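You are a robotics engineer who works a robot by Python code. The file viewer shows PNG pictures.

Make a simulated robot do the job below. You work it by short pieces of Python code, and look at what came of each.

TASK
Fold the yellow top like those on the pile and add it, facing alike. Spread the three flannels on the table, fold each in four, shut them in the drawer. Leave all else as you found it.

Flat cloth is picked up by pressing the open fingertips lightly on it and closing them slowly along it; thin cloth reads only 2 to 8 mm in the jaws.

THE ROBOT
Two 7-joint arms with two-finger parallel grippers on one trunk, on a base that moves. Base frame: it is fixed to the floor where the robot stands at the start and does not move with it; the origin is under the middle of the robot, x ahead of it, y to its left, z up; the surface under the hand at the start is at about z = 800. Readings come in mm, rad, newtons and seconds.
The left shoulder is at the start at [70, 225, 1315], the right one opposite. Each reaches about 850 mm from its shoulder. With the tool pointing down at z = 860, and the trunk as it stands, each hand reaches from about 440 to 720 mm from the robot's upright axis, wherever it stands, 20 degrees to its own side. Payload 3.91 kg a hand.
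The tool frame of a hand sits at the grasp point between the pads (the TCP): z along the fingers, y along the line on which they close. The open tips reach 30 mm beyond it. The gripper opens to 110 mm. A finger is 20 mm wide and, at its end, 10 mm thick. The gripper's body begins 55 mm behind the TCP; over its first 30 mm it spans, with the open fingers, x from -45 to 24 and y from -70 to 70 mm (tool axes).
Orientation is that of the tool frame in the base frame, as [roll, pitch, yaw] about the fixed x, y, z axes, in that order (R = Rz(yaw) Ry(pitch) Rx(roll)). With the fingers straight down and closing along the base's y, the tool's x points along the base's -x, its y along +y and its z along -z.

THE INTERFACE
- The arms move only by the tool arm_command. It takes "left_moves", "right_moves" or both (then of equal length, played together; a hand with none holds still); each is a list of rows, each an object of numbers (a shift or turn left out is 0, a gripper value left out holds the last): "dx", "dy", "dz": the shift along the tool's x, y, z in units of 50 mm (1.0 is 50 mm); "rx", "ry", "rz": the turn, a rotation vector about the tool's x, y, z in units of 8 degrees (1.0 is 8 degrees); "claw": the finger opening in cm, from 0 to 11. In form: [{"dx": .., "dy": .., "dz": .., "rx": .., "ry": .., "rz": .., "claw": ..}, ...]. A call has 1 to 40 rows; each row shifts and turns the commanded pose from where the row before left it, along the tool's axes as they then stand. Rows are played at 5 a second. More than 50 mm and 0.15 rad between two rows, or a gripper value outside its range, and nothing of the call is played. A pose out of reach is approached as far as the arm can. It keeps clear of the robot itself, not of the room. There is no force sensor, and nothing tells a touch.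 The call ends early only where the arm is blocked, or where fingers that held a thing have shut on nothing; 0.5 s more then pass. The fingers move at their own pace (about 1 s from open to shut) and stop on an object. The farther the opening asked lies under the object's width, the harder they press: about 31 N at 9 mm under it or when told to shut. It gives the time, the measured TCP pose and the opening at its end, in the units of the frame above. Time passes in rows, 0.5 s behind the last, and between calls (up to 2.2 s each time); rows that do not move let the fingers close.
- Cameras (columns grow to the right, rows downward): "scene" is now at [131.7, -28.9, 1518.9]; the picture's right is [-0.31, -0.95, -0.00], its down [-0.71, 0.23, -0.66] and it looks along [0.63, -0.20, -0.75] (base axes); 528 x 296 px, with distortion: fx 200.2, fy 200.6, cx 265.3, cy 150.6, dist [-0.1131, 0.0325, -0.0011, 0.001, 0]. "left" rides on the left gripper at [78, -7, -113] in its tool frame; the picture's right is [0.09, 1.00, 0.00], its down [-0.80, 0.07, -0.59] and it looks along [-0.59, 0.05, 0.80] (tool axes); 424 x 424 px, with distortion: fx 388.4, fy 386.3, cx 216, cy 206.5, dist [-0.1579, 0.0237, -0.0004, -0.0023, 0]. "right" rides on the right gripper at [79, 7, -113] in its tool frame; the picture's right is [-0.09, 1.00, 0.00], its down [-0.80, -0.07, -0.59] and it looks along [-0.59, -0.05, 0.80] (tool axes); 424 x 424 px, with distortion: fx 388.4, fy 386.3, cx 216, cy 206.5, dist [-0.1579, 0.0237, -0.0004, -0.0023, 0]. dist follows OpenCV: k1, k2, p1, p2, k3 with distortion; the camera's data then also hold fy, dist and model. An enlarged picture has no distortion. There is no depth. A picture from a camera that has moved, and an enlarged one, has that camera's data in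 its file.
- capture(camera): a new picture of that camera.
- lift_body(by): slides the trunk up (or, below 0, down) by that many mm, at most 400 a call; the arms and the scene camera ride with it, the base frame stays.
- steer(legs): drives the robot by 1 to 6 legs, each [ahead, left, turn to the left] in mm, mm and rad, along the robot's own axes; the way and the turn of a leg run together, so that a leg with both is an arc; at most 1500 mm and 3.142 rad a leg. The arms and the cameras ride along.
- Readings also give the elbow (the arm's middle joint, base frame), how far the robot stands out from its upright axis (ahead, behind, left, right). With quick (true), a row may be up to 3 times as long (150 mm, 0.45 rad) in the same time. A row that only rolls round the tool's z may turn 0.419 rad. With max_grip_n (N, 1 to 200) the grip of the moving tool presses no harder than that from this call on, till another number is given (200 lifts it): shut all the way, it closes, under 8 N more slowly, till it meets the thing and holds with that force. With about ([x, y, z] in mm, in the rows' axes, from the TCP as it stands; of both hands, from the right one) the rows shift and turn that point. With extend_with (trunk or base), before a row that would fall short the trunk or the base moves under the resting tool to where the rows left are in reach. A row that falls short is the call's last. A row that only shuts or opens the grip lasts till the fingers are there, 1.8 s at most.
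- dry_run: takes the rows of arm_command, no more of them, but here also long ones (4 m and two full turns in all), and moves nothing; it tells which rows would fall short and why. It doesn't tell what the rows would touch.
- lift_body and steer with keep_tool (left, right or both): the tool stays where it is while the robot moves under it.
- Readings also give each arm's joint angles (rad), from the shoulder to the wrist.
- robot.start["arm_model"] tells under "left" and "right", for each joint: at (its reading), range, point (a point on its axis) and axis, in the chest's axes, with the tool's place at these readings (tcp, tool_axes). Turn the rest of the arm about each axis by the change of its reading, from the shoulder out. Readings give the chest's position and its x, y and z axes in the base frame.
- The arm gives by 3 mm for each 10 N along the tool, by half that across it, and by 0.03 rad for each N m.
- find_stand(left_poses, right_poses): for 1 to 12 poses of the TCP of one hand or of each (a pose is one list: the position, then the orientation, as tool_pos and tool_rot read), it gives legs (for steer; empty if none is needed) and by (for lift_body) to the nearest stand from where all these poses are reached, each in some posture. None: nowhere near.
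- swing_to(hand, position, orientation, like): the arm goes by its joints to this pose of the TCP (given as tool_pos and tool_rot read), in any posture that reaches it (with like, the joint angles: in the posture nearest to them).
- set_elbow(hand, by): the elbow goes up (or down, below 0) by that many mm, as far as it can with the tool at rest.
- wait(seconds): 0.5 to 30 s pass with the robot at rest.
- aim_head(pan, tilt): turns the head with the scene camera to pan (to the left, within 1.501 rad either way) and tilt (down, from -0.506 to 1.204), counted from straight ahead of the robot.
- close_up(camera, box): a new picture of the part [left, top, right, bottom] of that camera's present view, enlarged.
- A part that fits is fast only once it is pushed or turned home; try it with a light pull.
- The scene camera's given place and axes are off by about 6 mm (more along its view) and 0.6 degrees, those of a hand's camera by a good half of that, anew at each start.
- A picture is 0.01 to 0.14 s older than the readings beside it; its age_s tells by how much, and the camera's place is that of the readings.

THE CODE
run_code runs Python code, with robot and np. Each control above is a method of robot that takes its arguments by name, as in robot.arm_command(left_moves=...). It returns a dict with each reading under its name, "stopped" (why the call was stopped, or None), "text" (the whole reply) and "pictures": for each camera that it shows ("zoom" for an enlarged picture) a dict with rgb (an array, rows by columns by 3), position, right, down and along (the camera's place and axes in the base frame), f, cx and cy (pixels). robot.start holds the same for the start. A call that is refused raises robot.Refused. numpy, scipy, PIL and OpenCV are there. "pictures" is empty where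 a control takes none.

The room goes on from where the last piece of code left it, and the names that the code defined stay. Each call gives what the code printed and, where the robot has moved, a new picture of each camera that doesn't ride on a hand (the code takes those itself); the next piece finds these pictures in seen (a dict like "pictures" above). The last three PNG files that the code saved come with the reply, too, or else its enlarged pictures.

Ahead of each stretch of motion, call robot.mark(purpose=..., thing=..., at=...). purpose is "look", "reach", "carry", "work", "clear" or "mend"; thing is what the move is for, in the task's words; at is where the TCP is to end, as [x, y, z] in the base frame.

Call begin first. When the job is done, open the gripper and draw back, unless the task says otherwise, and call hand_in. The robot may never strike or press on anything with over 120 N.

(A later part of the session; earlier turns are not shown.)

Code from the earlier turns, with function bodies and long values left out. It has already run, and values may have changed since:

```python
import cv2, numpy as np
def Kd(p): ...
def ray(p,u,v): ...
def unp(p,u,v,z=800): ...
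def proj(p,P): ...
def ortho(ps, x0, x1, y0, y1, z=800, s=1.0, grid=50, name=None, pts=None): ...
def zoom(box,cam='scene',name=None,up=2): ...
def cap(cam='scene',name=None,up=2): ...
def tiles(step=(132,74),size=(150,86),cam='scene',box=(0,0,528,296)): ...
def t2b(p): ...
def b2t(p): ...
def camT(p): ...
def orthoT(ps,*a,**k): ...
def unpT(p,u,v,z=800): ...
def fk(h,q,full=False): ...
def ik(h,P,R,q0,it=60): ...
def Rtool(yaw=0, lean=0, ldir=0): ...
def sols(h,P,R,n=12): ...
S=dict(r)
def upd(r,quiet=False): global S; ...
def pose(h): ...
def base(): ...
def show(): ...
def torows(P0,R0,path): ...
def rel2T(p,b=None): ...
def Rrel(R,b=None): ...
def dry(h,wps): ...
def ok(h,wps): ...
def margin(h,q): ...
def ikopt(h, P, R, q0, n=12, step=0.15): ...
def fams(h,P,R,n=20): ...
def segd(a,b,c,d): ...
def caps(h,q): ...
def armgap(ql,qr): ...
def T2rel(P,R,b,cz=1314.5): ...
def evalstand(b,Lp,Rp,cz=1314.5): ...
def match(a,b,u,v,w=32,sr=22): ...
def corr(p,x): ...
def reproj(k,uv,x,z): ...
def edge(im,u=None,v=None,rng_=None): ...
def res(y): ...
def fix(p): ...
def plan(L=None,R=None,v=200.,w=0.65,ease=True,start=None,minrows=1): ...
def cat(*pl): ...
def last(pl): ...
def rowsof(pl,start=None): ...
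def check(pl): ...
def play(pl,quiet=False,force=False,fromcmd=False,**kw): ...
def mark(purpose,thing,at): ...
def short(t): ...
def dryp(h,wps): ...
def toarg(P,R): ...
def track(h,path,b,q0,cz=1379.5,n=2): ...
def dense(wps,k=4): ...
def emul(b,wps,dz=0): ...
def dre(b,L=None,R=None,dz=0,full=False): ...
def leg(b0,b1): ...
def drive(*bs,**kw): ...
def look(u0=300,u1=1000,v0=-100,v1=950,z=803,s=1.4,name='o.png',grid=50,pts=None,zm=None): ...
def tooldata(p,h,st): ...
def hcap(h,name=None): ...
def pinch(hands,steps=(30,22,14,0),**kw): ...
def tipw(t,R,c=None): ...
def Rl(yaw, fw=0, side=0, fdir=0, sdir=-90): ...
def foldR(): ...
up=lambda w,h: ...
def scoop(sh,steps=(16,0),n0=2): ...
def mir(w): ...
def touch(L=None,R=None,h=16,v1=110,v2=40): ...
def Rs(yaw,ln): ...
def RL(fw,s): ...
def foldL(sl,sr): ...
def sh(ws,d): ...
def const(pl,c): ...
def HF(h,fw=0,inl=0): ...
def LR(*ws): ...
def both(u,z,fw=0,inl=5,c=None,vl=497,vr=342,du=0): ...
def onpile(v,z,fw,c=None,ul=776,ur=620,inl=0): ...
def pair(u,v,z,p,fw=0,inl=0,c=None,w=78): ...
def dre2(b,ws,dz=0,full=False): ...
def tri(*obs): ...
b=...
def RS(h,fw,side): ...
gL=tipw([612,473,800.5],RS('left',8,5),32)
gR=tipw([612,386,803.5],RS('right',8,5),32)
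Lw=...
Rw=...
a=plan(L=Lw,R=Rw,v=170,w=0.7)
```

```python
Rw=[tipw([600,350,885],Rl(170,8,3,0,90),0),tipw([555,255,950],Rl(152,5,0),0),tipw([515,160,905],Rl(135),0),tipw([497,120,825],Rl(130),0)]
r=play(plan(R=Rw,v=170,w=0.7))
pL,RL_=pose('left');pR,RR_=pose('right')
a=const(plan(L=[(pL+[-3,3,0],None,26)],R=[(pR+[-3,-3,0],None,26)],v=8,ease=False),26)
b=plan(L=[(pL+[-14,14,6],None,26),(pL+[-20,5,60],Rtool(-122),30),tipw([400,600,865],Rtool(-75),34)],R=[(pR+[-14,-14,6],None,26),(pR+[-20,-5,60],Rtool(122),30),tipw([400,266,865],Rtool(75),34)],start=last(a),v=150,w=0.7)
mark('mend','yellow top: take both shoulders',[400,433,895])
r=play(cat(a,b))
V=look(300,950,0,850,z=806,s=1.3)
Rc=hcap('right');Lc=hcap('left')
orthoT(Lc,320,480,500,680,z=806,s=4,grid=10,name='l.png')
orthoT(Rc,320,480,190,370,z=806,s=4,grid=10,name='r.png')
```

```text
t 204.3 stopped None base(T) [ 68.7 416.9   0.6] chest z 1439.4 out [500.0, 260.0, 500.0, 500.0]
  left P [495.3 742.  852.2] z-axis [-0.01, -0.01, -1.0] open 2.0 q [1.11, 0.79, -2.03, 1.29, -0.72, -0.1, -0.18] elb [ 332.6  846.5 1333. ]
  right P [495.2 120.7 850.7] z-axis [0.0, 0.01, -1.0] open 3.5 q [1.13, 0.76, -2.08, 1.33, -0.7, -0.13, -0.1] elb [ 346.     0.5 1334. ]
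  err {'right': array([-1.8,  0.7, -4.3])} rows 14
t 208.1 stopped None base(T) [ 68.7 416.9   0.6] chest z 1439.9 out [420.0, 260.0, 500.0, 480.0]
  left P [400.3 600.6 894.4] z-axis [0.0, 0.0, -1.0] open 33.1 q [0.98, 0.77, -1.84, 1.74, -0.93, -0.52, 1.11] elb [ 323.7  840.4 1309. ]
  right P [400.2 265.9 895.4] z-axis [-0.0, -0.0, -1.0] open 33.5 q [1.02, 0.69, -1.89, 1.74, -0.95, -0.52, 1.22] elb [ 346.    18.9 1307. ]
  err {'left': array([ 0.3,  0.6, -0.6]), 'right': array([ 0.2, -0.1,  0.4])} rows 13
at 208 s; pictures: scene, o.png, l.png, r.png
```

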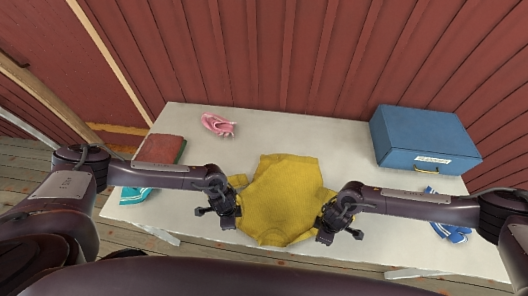

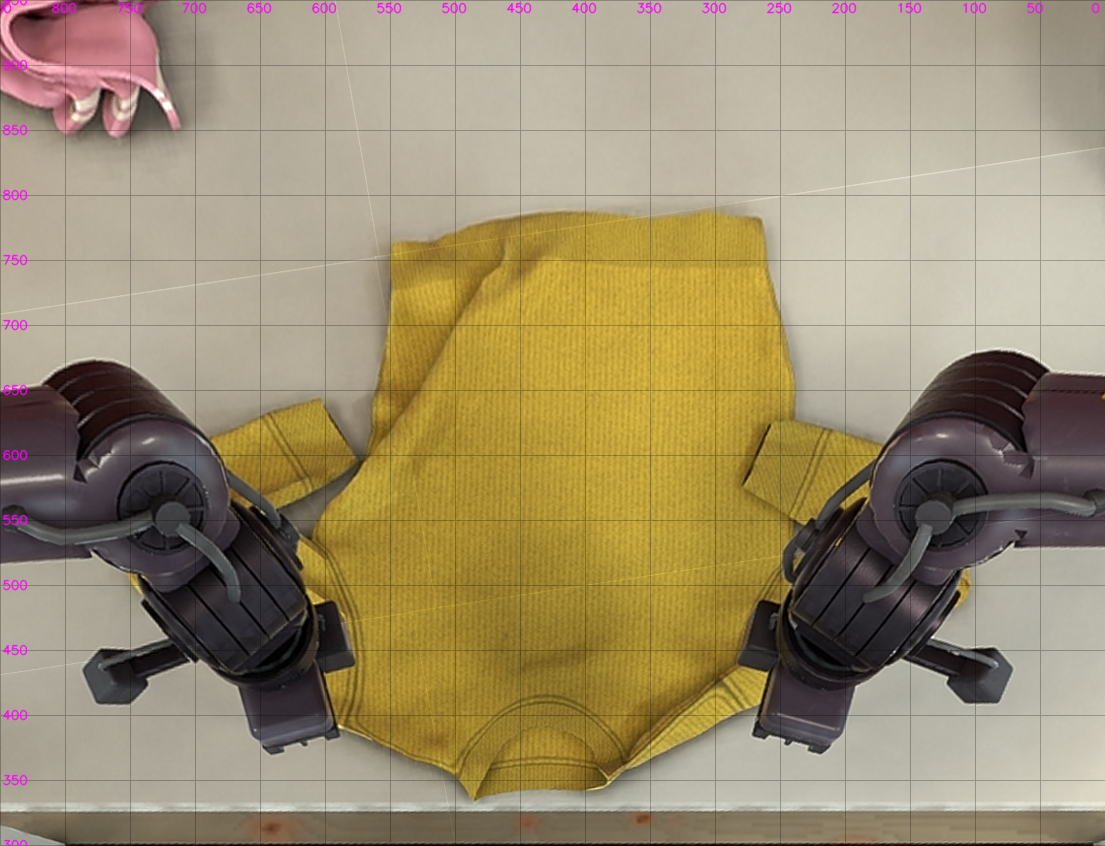

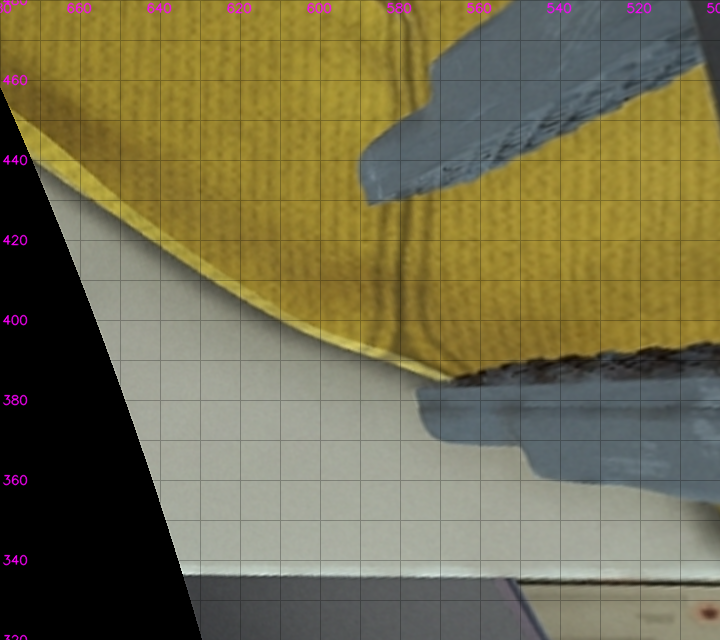

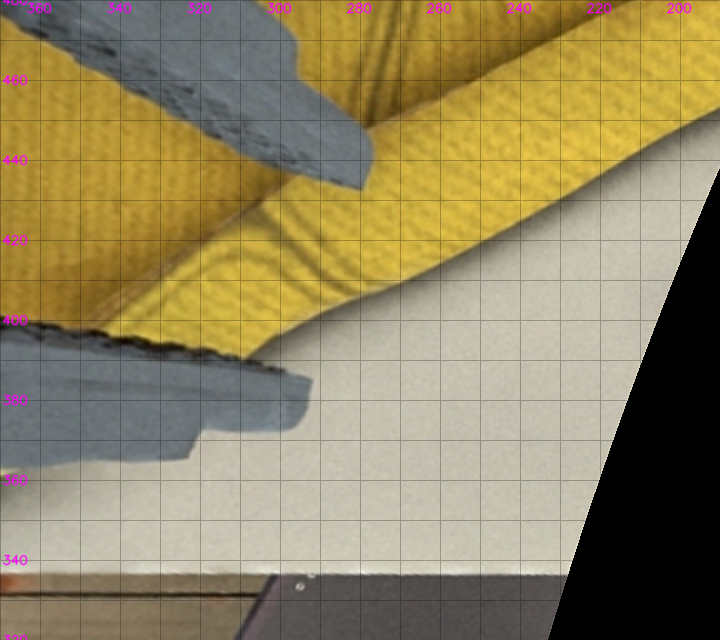

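```python
nL=np.array([0.93,-0.36,0]);nR=np.array([0.82,0.57,0])
eL=np.array([397,600,799.]);eR=np.array([440,287,801.5])
gL=tipw(eL+nL*12,Rtool(-111),32);gR=tipw(eR-nR*7,Rtool(125,4,35),32)
a=plan(L=[up(gL,25)],R=[up(gR,32)],v=110,w=0.7,ease=False)
r=play(cat(a,plan(L=[gL],R=[gR],v=50,ease=False,start=last(a))))
Rc=hcap('right','r.png');Lc=hcap('left','l.png')
```

```text
t 211.3 stopped None base(T) [ 68.7 416.9   0.6] chest z 1440.0 out [430.0, 260.0, 460.0, 440.0]
  left P [408.4 595.8 832. ] z-axis [0.01, -0.0, -1.0] open 32.8 q [0.99, 0.62, -2.02, 1.51, -0.73, -0.42, 0.44] elb [ 345.   804.1 1293. ]
  right P [432.5 282.2 833.8] z-axis [0.06, 0.04, -1.0] open 32.4 q [1.06, 0.51, -2.12, 1.48, -0.66, -0.39, 0.3] elb [ 373.8   65.  1299. ]
  err {'left': array([0.2, 0.1, 3. ]), 'right': array([-0.1,  0.4,  2.4])} rows 11
at 211 s; pictures: scene, r.png, l.png
```

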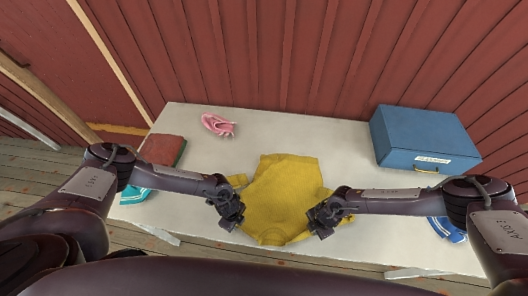

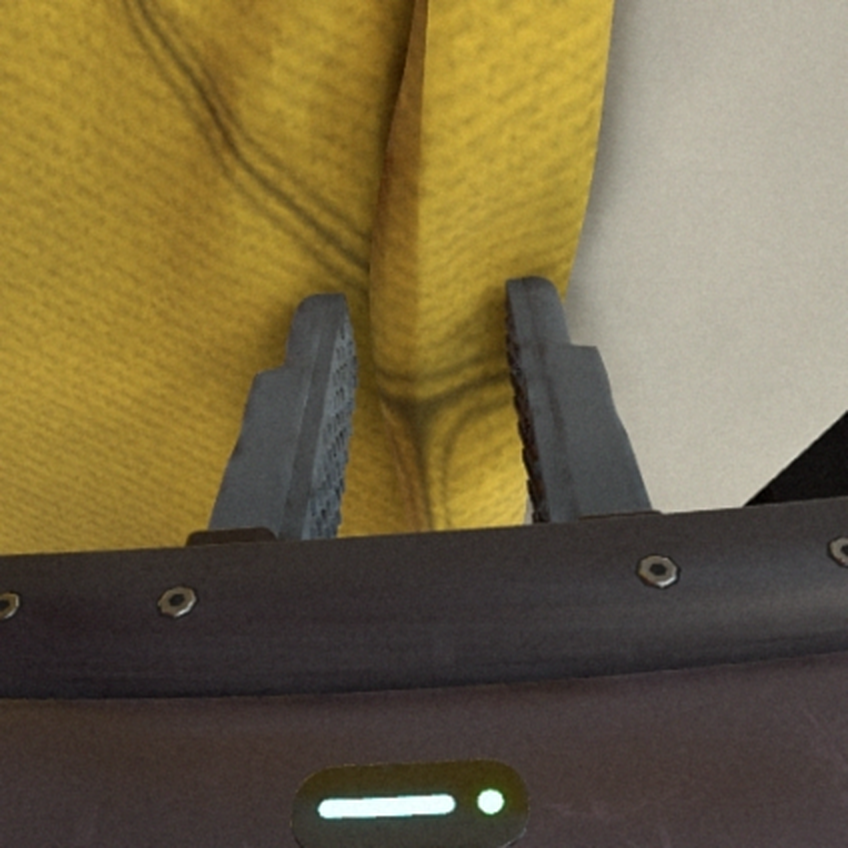

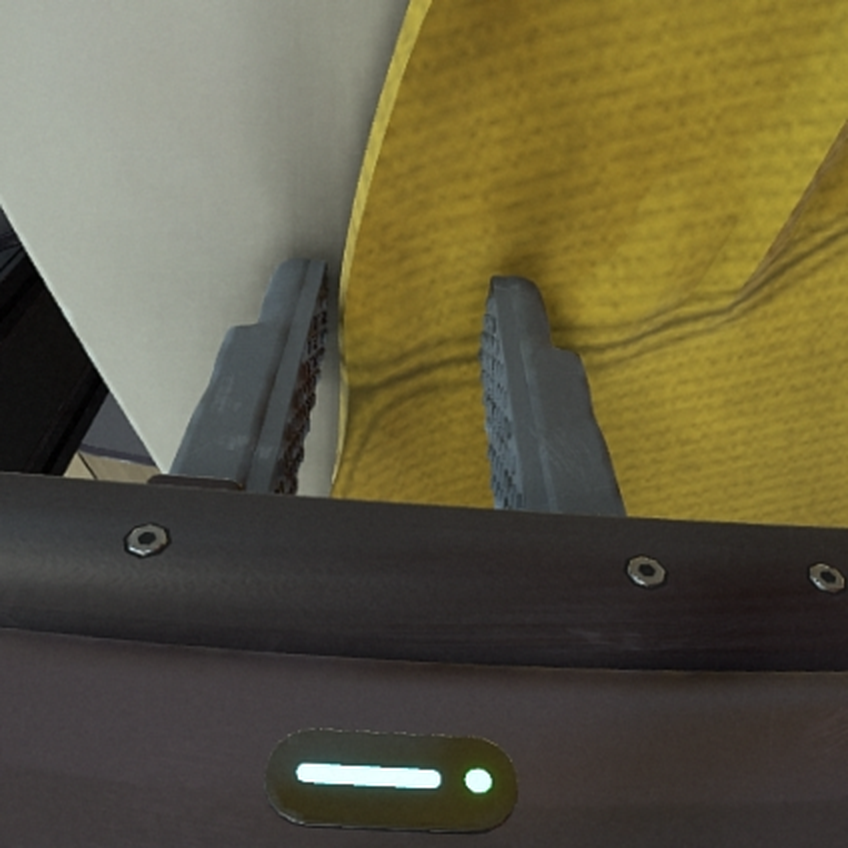

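```python
r=scoop({'left':nL*10,'right':-nR*10},steps=(22,14,0))
print(S['left_opening'],S['right_opening'])
if min(S['left_opening'],S['right_opening'])>1:
    ws=[pair(430,433,870,0,3,6,w=165),pair(470,430,990,0,12,14,w=171),pair(540,426,1140,0,28,16,w=171),pair(580,424,1290,0,45,16,w=171)]
    mark('mend','yellow top: lift it by the shoulders to turn it over',[580,424,1310])
    r=play(plan(**LR(*ws),v=170))
    Rc=hcap('right','r.png');Lc=hcap('left','l.png')
    z=zoom([170,60,400,270],name='z.png')
```

```text
t 212.5 stopped None base(T) [ 68.7 416.9   0.6] chest z 1440.0 out [430.0, 260.0, 460.0, 440.0]
  left P [416.4 591.9 832.2] z-axis [0.0, -0.0, -1.0] open 2.3 q [0.99, 0.59, -2.01, 1.48, -0.75, -0.41, 0.45] elb [ 349.4  797.9 1291. ]
  right P [424.  276.3 832.9] z-axis [0.06, 0.04, -1.0] open 5.5 q [1.05, 0.53, -2.12, 1.5, -0.65, -0.41, 0.3] elb [ 370.   59. 1299.]
2.3 5.5
t 218.1 stopped None base(T) [ 68.7 416.9   0.6] chest z 1440.3 out [520.0, 260.0, 570.0, 560.0]
  left P [ 558.9  603.6 1307. ] z-axis [0.71, -0.2, -0.68] open 2.3 q [1.65, 1.22, -1.4, 2.36, -1.15, -0.43, 1.16] elb [ 256.   919.7 1453. ]
  right P [ 559.2  246.8 1307.8] z-axis [0.71, 0.2, -0.68] open 3.9 q [1.72, 1.19, -1.48, 2.37, -1.17, -0.44, 1.22] elb [ 271.8  -76.3 1462. ]
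  err {'left': array([ 0.1,  2.7, -3.4]), 'right': array([ 0.4, -0.4, -2.6])} rows 19
at 222 s; pictures: scene, r.png, l.png, z.png
```

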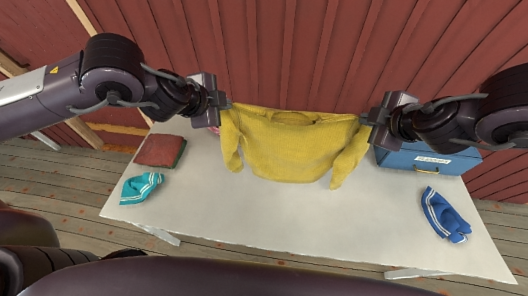

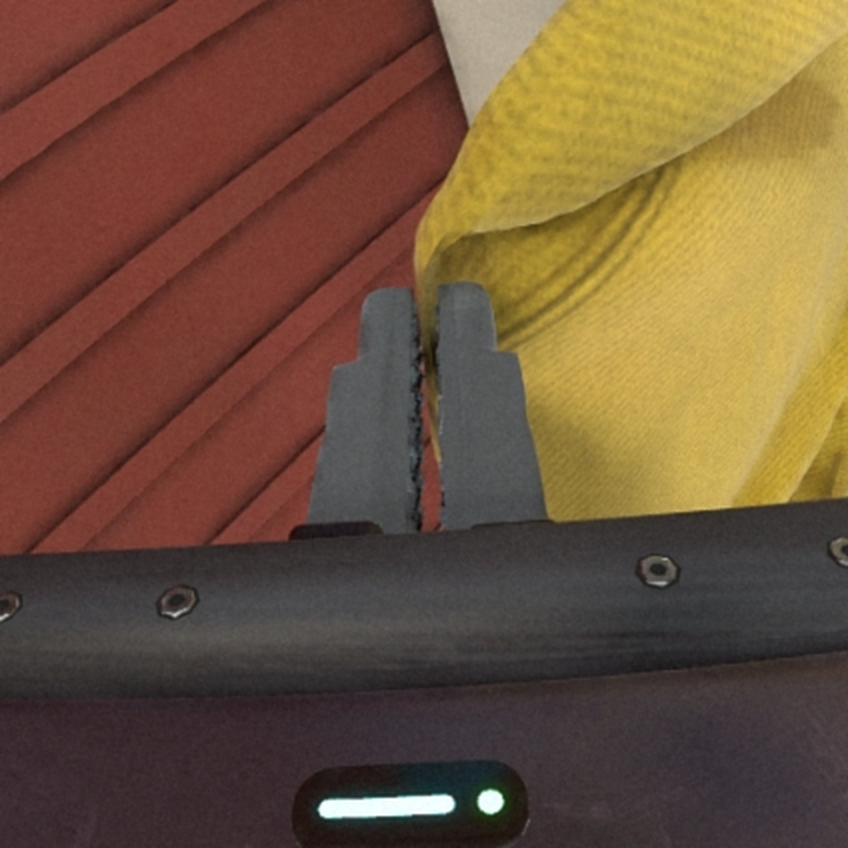

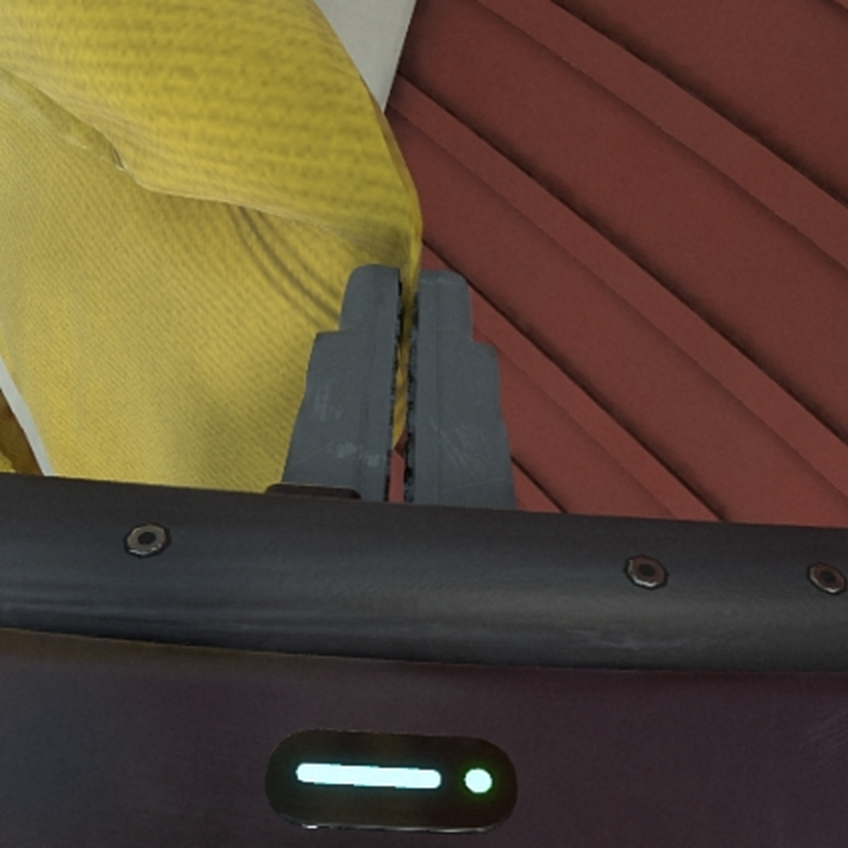

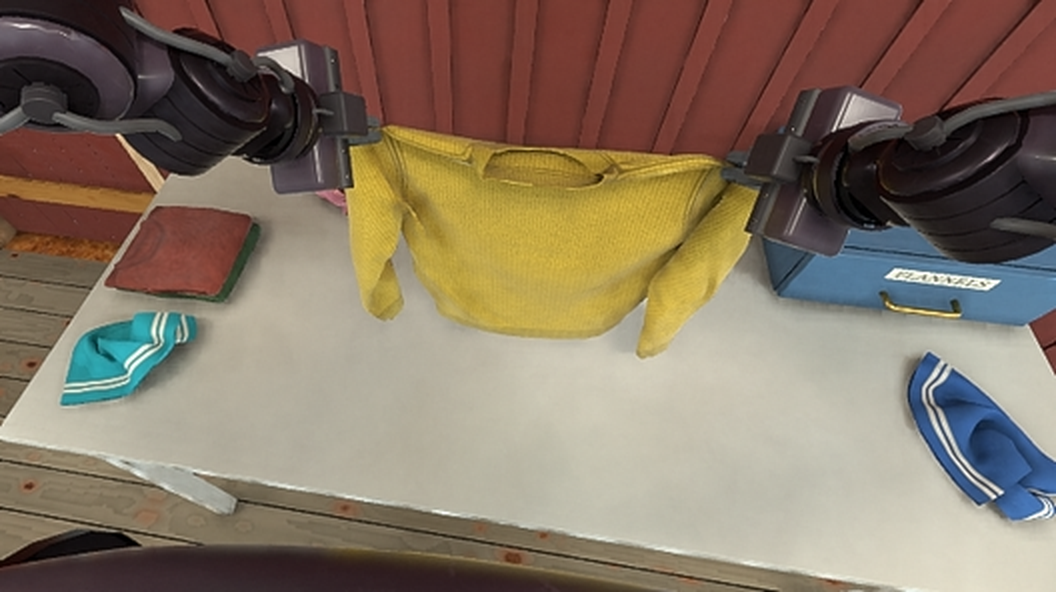

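```python
mark('mend','yellow top: draw it face down over the table edge',[775,424,845])
drive([-215,420,0])
b=base()
ws=[pair(285,422,1200,0,33,16,w=172),pair(280,422,1080,0,18,16,w=172),pair(280,422,990,0,6,14,w=172)]
r=play(plan(**LR(*ws),v=200))
upd(robot.lift_body(by=-95))
z=zoom([170,60,400,270],name='z.png')
Rc=hcap('right','r.png');Lc=hcap('left','l.png')
```

```text
t 224.8 stopped None base(T) [-219.1  428.8   -0.5] chest z 1440.4 out [520.0, 260.0, 570.0, 560.0]
  left P [ 274.6  600.3 1307.8] z-axis [0.71, -0.21, -0.68] open 2.3 q [1.65, 1.22, -1.4, 2.36, -1.15, -0.43, 1.16] elb [ -21.   922.1 1453. ]
  right P [ 269.   243.  1308.9] z-axis [0.71, 0.18, -0.68] open 3.9 q [1.72, 1.19, -1.48, 2.36, -1.17, -0.44, 1.22] elb [ -22.5  -74.6 1462. ]
  took 6.7 [[-283.64, 4.7, -0.01]]
t 228.1 stopped None base(T) [-219.   428.8   -0.5] chest z 1441.3 out [550.0, 260.0, 510.0, 500.0]
  left P [ 278.3  600.8 1018.1] z-axis [0.11, -0.24, -0.96] open 2.3 q [1.24, 0.86, -1.68, 1.64, -0.98, -0.13, 0.73] elb [  58.3  859.7 1372. ]
  right P [ 278.   243.3 1018.2] z-axis [0.11, 0.24, -0.96] open 3.9 q [1.3, 0.83, -1.74, 1.62, -0.95, -0.1, 0.74] elb [  58.9  -11.6 1379. ]
  err {'left': array([ 1.4, -0.4, -0.8]), 'right': array([ 1.2,  0.5, -0.7])} rows 9
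t 230.3 stopped None base(T) [-218.9  428.8   -0.5] chest z 1347.1 out [550.0, 260.0, 510.0, 500.0]
  left P [277.5 601.4 923.7] z-axis [0.11, -0.24, -0.96] open 2.3 q [1.26, 0.86, -1.7, 1.64, -0.96, -0.12, 0.74] elb [  59.5  858.9 1280. ]
  right P [278.  243.1 924.5] z-axis [0.11, 0.24, -0.96] open 3.9 q [1.31, 0.82, -1.76, 1.62, -0.94, -0.09, 0.75] elb [  59.9  -11.4 1287. ]
at 231 s; pictures: scene, z.png, r.png, l.png
```

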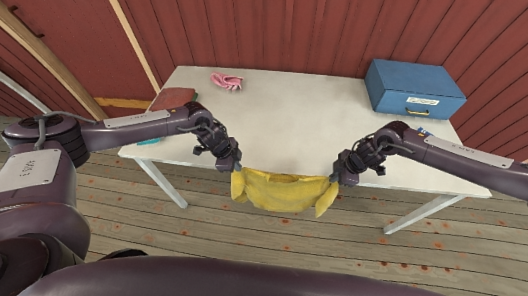

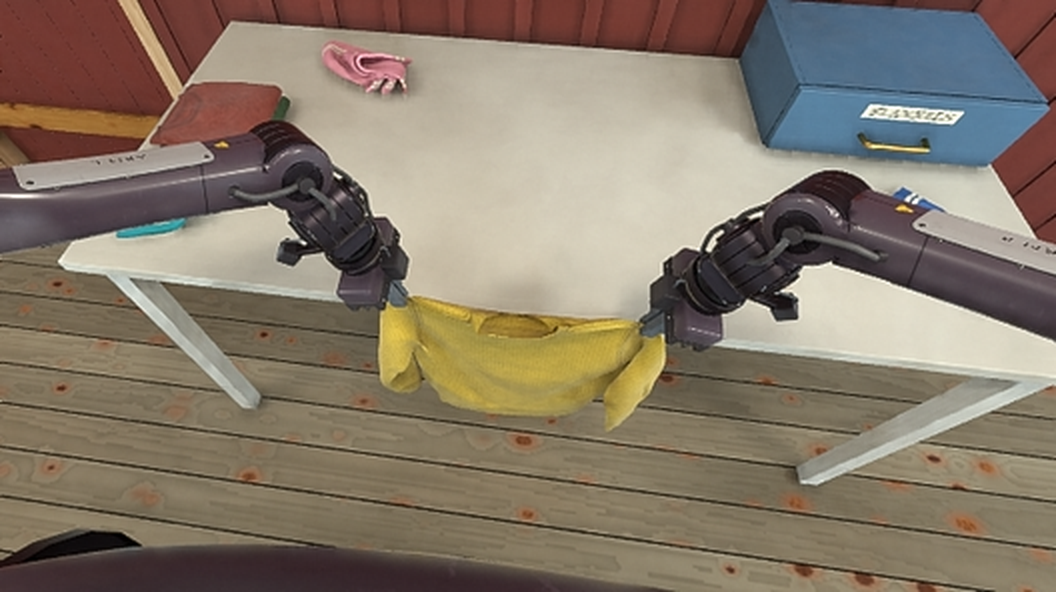

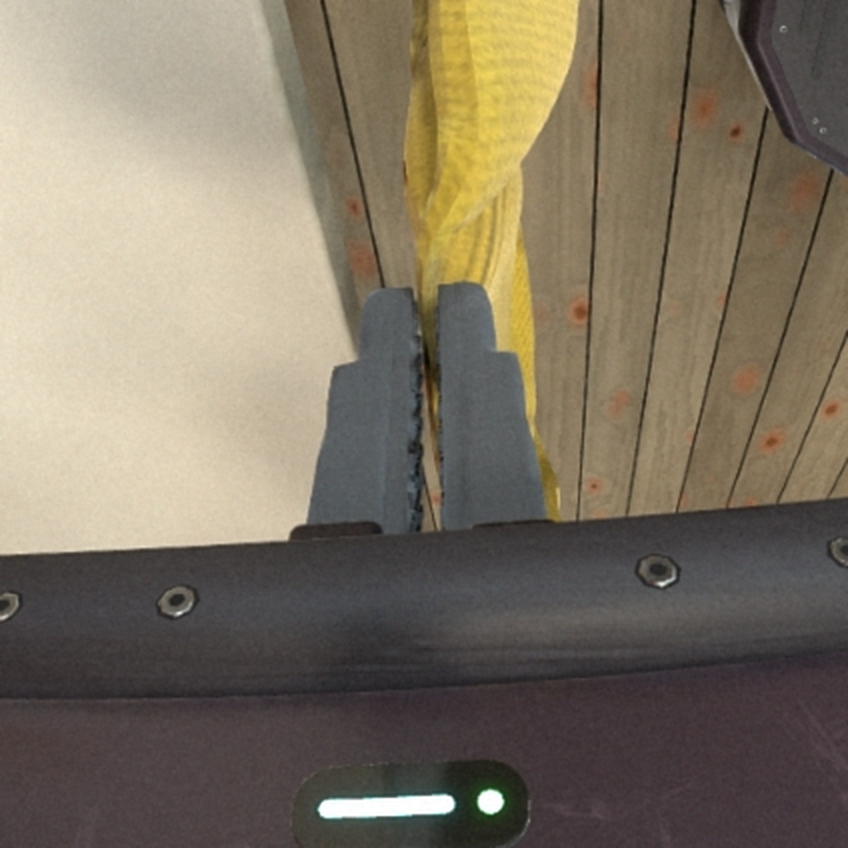

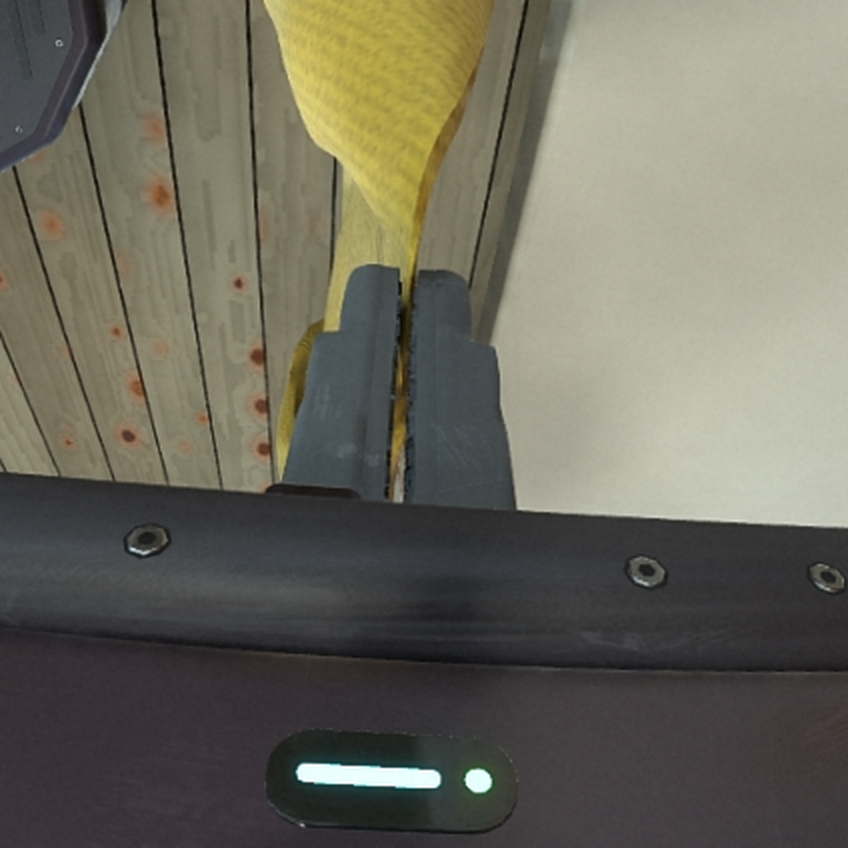

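```python
drive([195,426,0])
V=look(300,950,0,850,z=806,s=1.3)
Rc=hcap('right','r.png');Lc=hcap('left','l.png')
```

```text
t 235.0 stopped None base(T) [201.2 423.2  -0.1] chest z 1347.1 out [540.0, 260.0, 510.0, 500.0]
  left P [690.3 606.4 923.9] z-axis [0.11, -0.24, -0.96] open 2.3 q [1.26, 0.86, -1.7, 1.64, -0.96, -0.12, 0.74] elb [ 468.6  861.1 1280. ]
  right P [696.  248.6 924.4] z-axis [0.11, 0.24, -0.96] open 3.9 q [1.31, 0.82, -1.76, 1.62, -0.94, -0.1, 0.75] elb [ 482.3   -9.4 1287. ]
  took 4.7 [[413.87, -0.97, 0.01]]
at 237 s; pictures: scene, o.png, r.png, l.png
```

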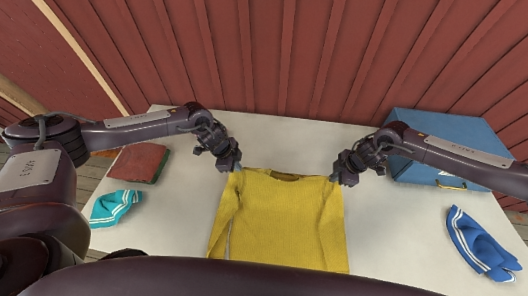

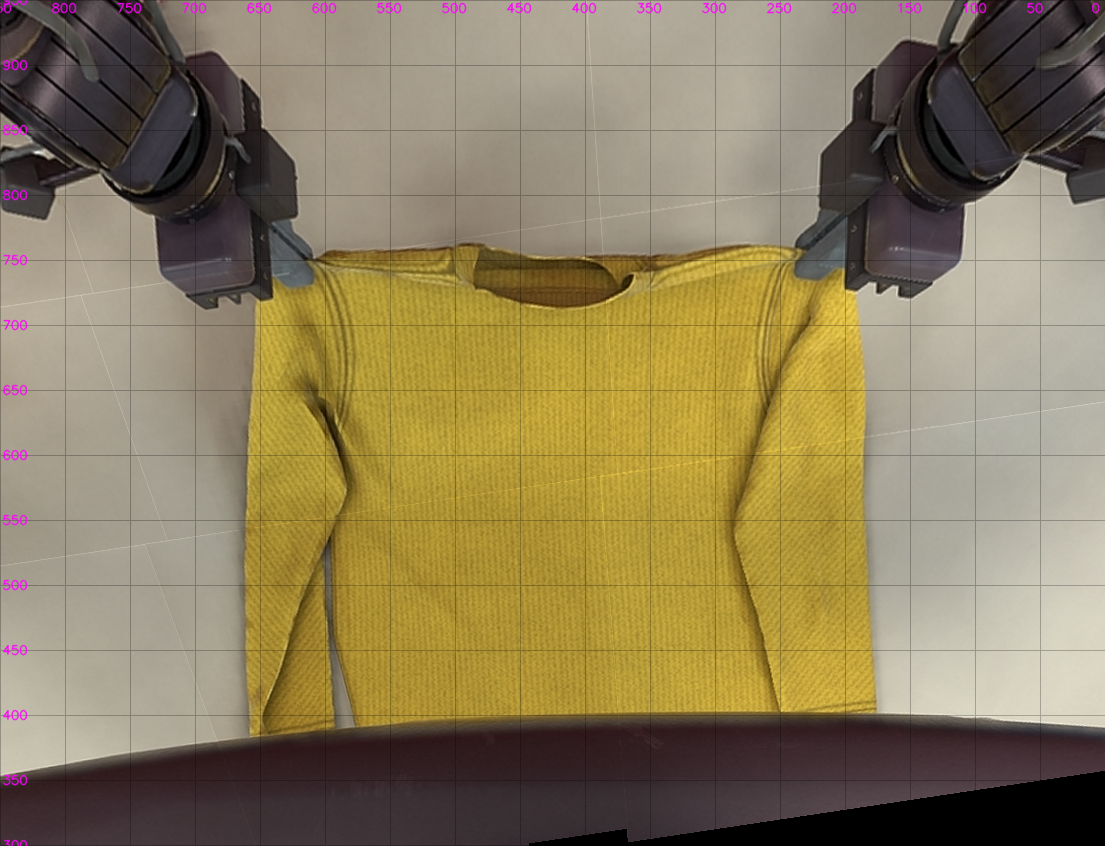

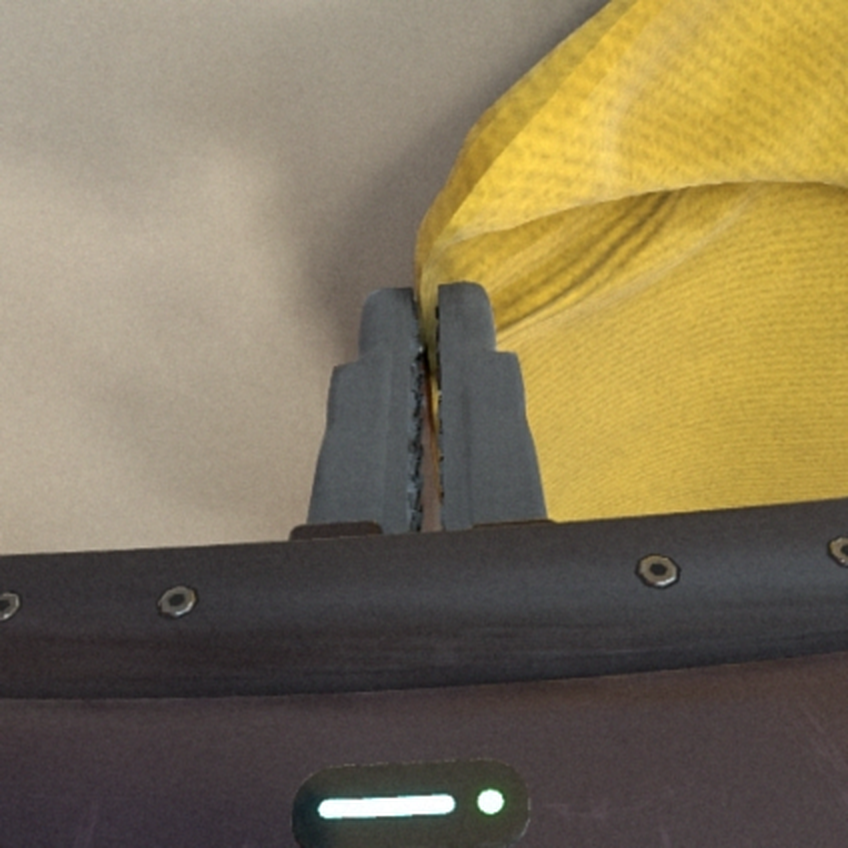

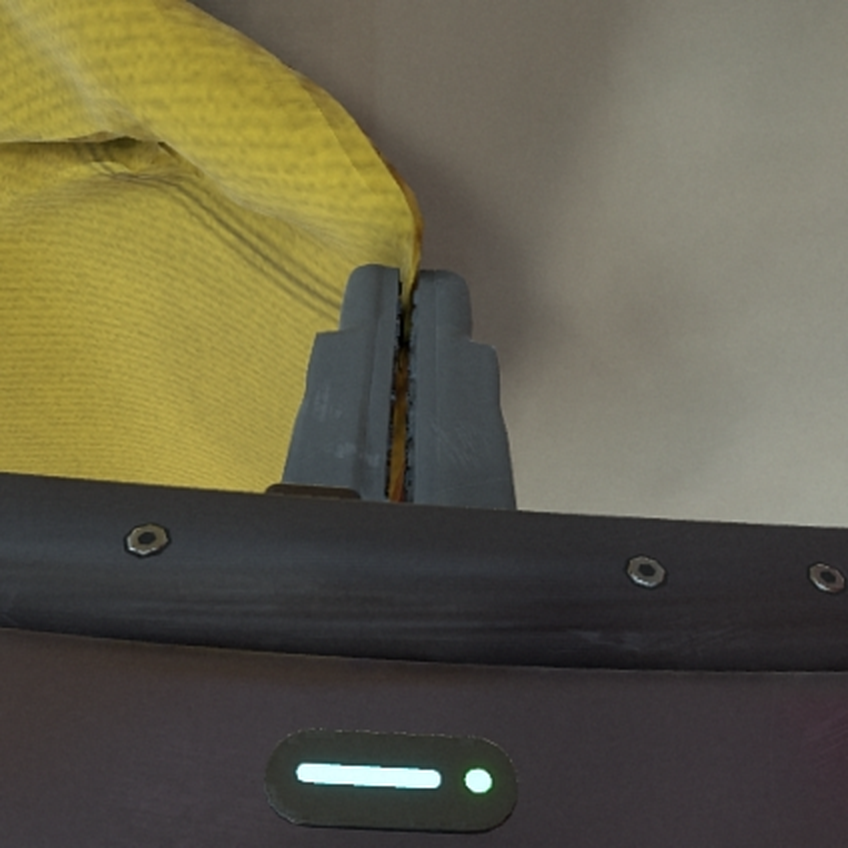

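```python
a=plan(**LR(pair(735,427,860,0,-2,12,w=173),pair(762,427,814,0,-10,8,w=173)),v=100,w=0.4)
b=const(plan(**LR(pair(765,427,812,0,-6,6,c=22,w=172)),v=10,w=0.2,ease=False,start=last(a)),22)
c=plan(**LR(pair(785,427,808,0,3,4,c=22,w=160),pair(815,427,808,0,12,3,c=22,w=140),pair(800,427,860,0,14,3,c=22,w=135),pair(745,427,885,0,8,3,c=22,w=150)),v=110,w=0.5,start=last(b))
print(check(cat(a,b,c)))
r=play(cat(a,b,c))
V=look(300,950,0,850,z=806,s=1.3)
Rc=hcap('right','r.png');Lc=hcap('left','l.png')
```

```text
every row is in reach
t 241.4 stopped None base(T) [201.3 423.3  -0.1] chest z 1347.2 out [590.0, 260.0, 440.0, 440.0]
  left P [742.5 578.8 913.6] z-axis [0.14, -0.05, -0.99] open 22.2 q [1.31, 0.57, -1.75, 1.39, -1.08, -0.22, 0.78] elb [ 522.3  794.1 1277. ]
  right P [742.8 275.3 914. ] z-axis [0.14, 0.06, -0.99] open 21.8 q [1.32, 0.56, -1.76, 1.39, -1.07, -0.21, 0.81] elb [ 528.5   55.1 1279. ]
  err {'left': array([ 1.7,  0.3, -1.1]), 'right': array([ 1.9, -0.2, -0.7])} rows 20
at 241 s; pictures: scene, o.png, r.png, l.png
```

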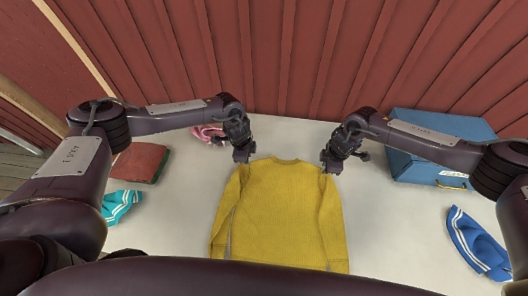

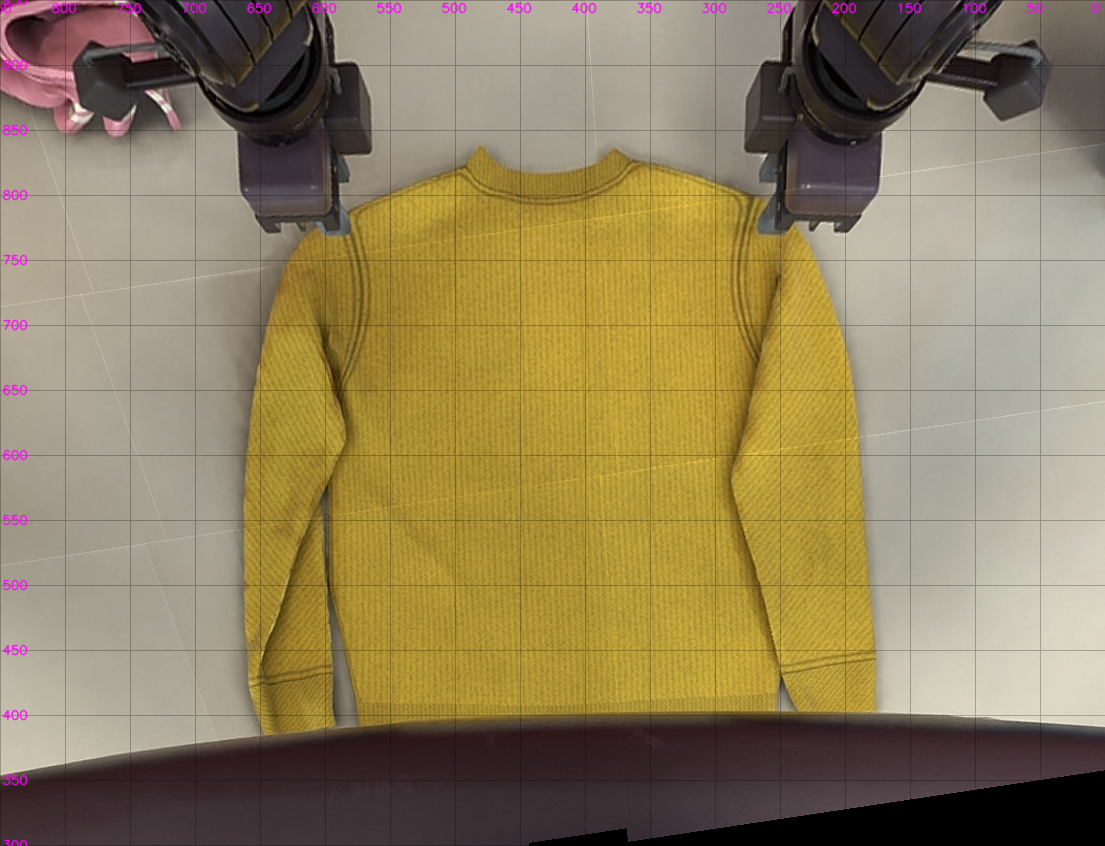

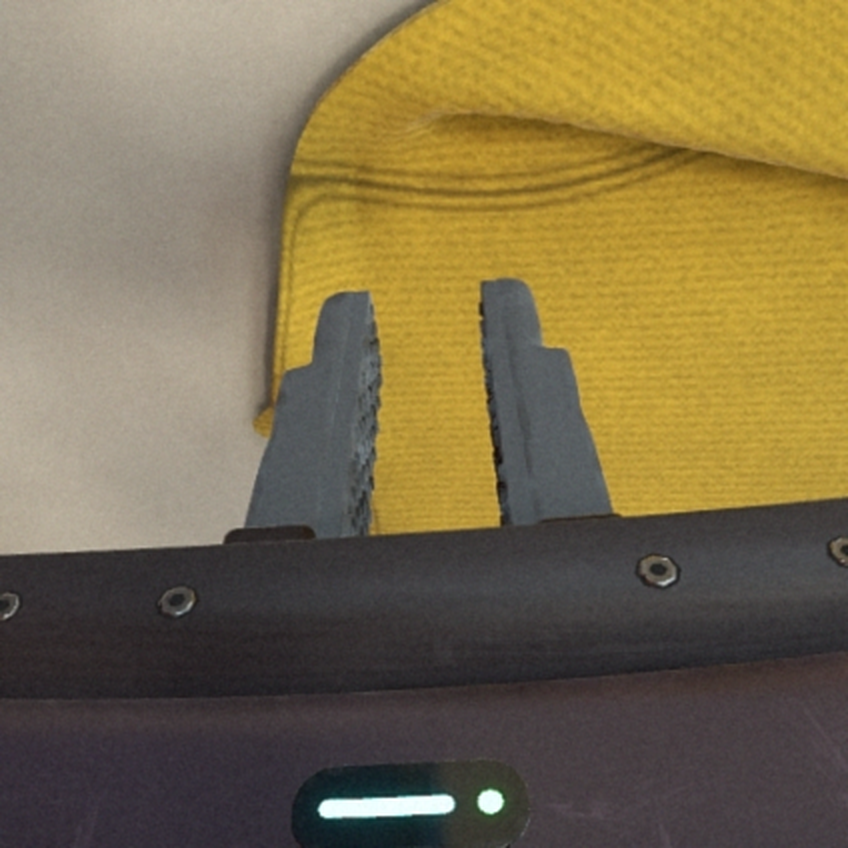

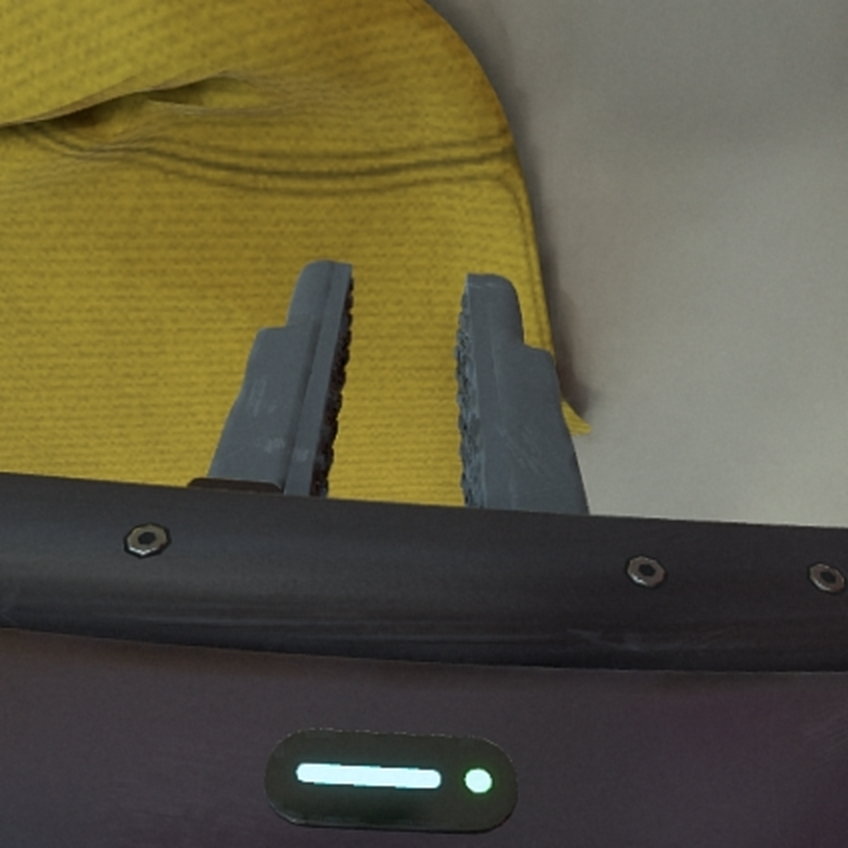

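```python
mark('reach','yellow top: right cuff',[400,205,832])
upd(robot.lift_body(by=32),True)
drive([132,215,33])
V=look(300,950,0,850,z=806,s=1.3)
```

```text
t 245.1 stopped None base(T) [133.5 212.1  34.3] chest z 1378.8 out [590.0, 260.0, 440.0, 440.0]
  left P [496.2 646.  946.1] z-axis [0.15, 0.03, -0.99] open 22.2 q [1.32, 0.57, -1.75, 1.39, -1.08, -0.22, 0.78] elb [ 193.4  702.1 1310. ]
  right P [665.4 393.8 946.1] z-axis [0.08, 0.12, -0.99] open 21.8 q [1.33, 0.56, -1.76, 1.4, -1.07, -0.22, 0.82] elb [ 610.6   91.6 1311. ]
  took 2.7 [[-127.17, -182.67, 0.58]]
at 245 s; pictures: scene, o.png
```

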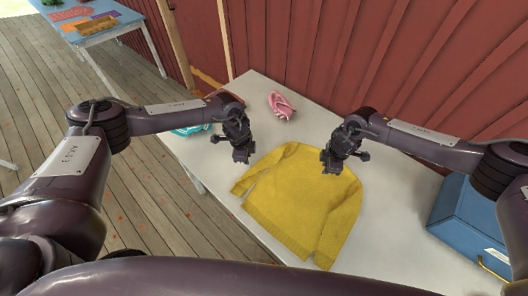

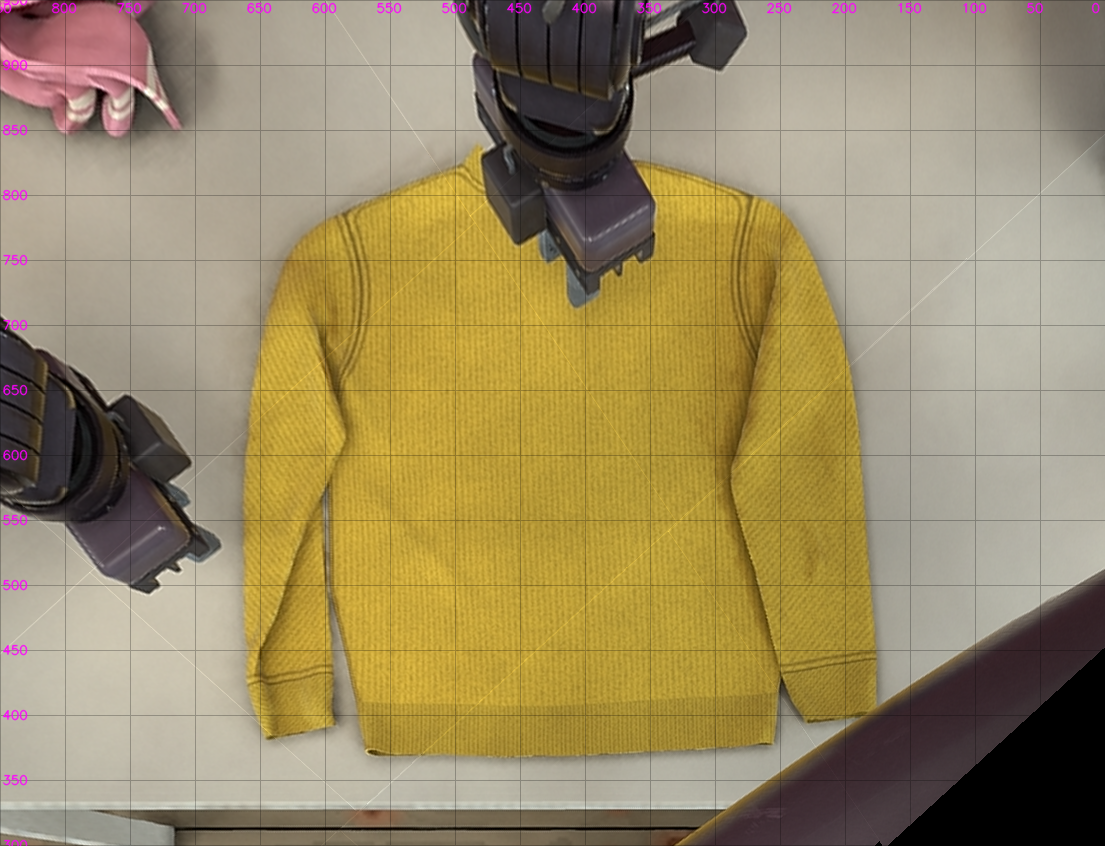

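```python
G=np.array([408,204,829.5])
def RsR(yaw,ln): return Rtool(yaw,ln,-50)
d=np.array([np.cos(np.radians(128)),np.sin(np.radians(128)),0]);E=np.array([490,464,0.])
def sleeveR(ln,start=None):
    a=plan(R=[tipw([430,185,870],Rtool(108)),tipw([470,165,975],Rtool(135,5,20)),tipw([510,235,1025],Rtool(170,8,30)),tipw([500,355,975],RsR(198,ln*.4)),tipw([492,440,880],RsR(214,ln*.8)),tipw(E+[0,0,820],RsR(218,ln))],v=180,start=start)
    b=const(plan(R=[tipw(E+d*4+[0,0,820],RsR(218,ln*.8),20)],v=12,w=0.3,ease=False,start=last(a)),20)
    c=plan(R=[tipw(E+d*18+[0,0,815],RsR(218,ln*.4),20),tipw(E+d*48+[0,0,813],RsR(218,0),20),tipw(E+d*40+[0,0,870],RsR(213,0),22)],v=90,start=last(b))
    return cat(a,b,c)
pl=plan(L=[([400,660,935],Rtool(-50),24),([320,640,930],Rtool(-30),24)],R=[([500,250,915],Rtool(105,3),28),([G[0],G[1],858],Rtool(95),28)])
for ln in(30,20,10):
    s2=cat(plan(R=[(G,None,None)],start=last(pl)),sleeveR(ln,{'right':(G,Rtool(95),0)}));s2['left']=[pl['left'][-1]]*len(s2['right'])
    t=check(cat(pl,s2));print(ln,t[:250])
    if 'every row' in t: break
if 'every row' in t:
    r=play(pl);Rc=hcap('right','r.png');orthoT(Rc,330,490,120,300,z=804,s=4,grid=10,name='o.png',pts=[G])
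```

```text
30 right hand would fall short: row 17, 18, 19 (row 17: the arm would meet the robot's body; short by 41.0 mm and 0.07 rad; another posture of the arm reaches the last pose; with extend_with the robot looks for a place from which the rows are in reach)
20 every row is in reach
t 247.6 stopped None base(T) [133.5 212.1  34.3] chest z 1379.0 out [470.0, 260.0, 540.0, 510.0]
  left P [319.6 639.7 929.9] z-axis [0.0, 0.0, -1.0] open 22.2 q [1.18, 0.99, -1.72, 1.84, -1.15, -0.34, 1.25] elb [  69.2  731.  1307. ]
  right P [407.4 204.5 857.7] z-axis [0.0, -0.0, -1.0] open 28.9 q [0.91, 0.83, -1.93, 2.05, -0.92, -0.76, 1.54] elb [ 573.4  -13.9 1242. ]
  err {'left': array([-0.4, -0.3, -0.1]), 'right': array([-0.6,  0.5, -0.3])} rows 10
at 248 s; pictures: scene, r.png, o.png
```

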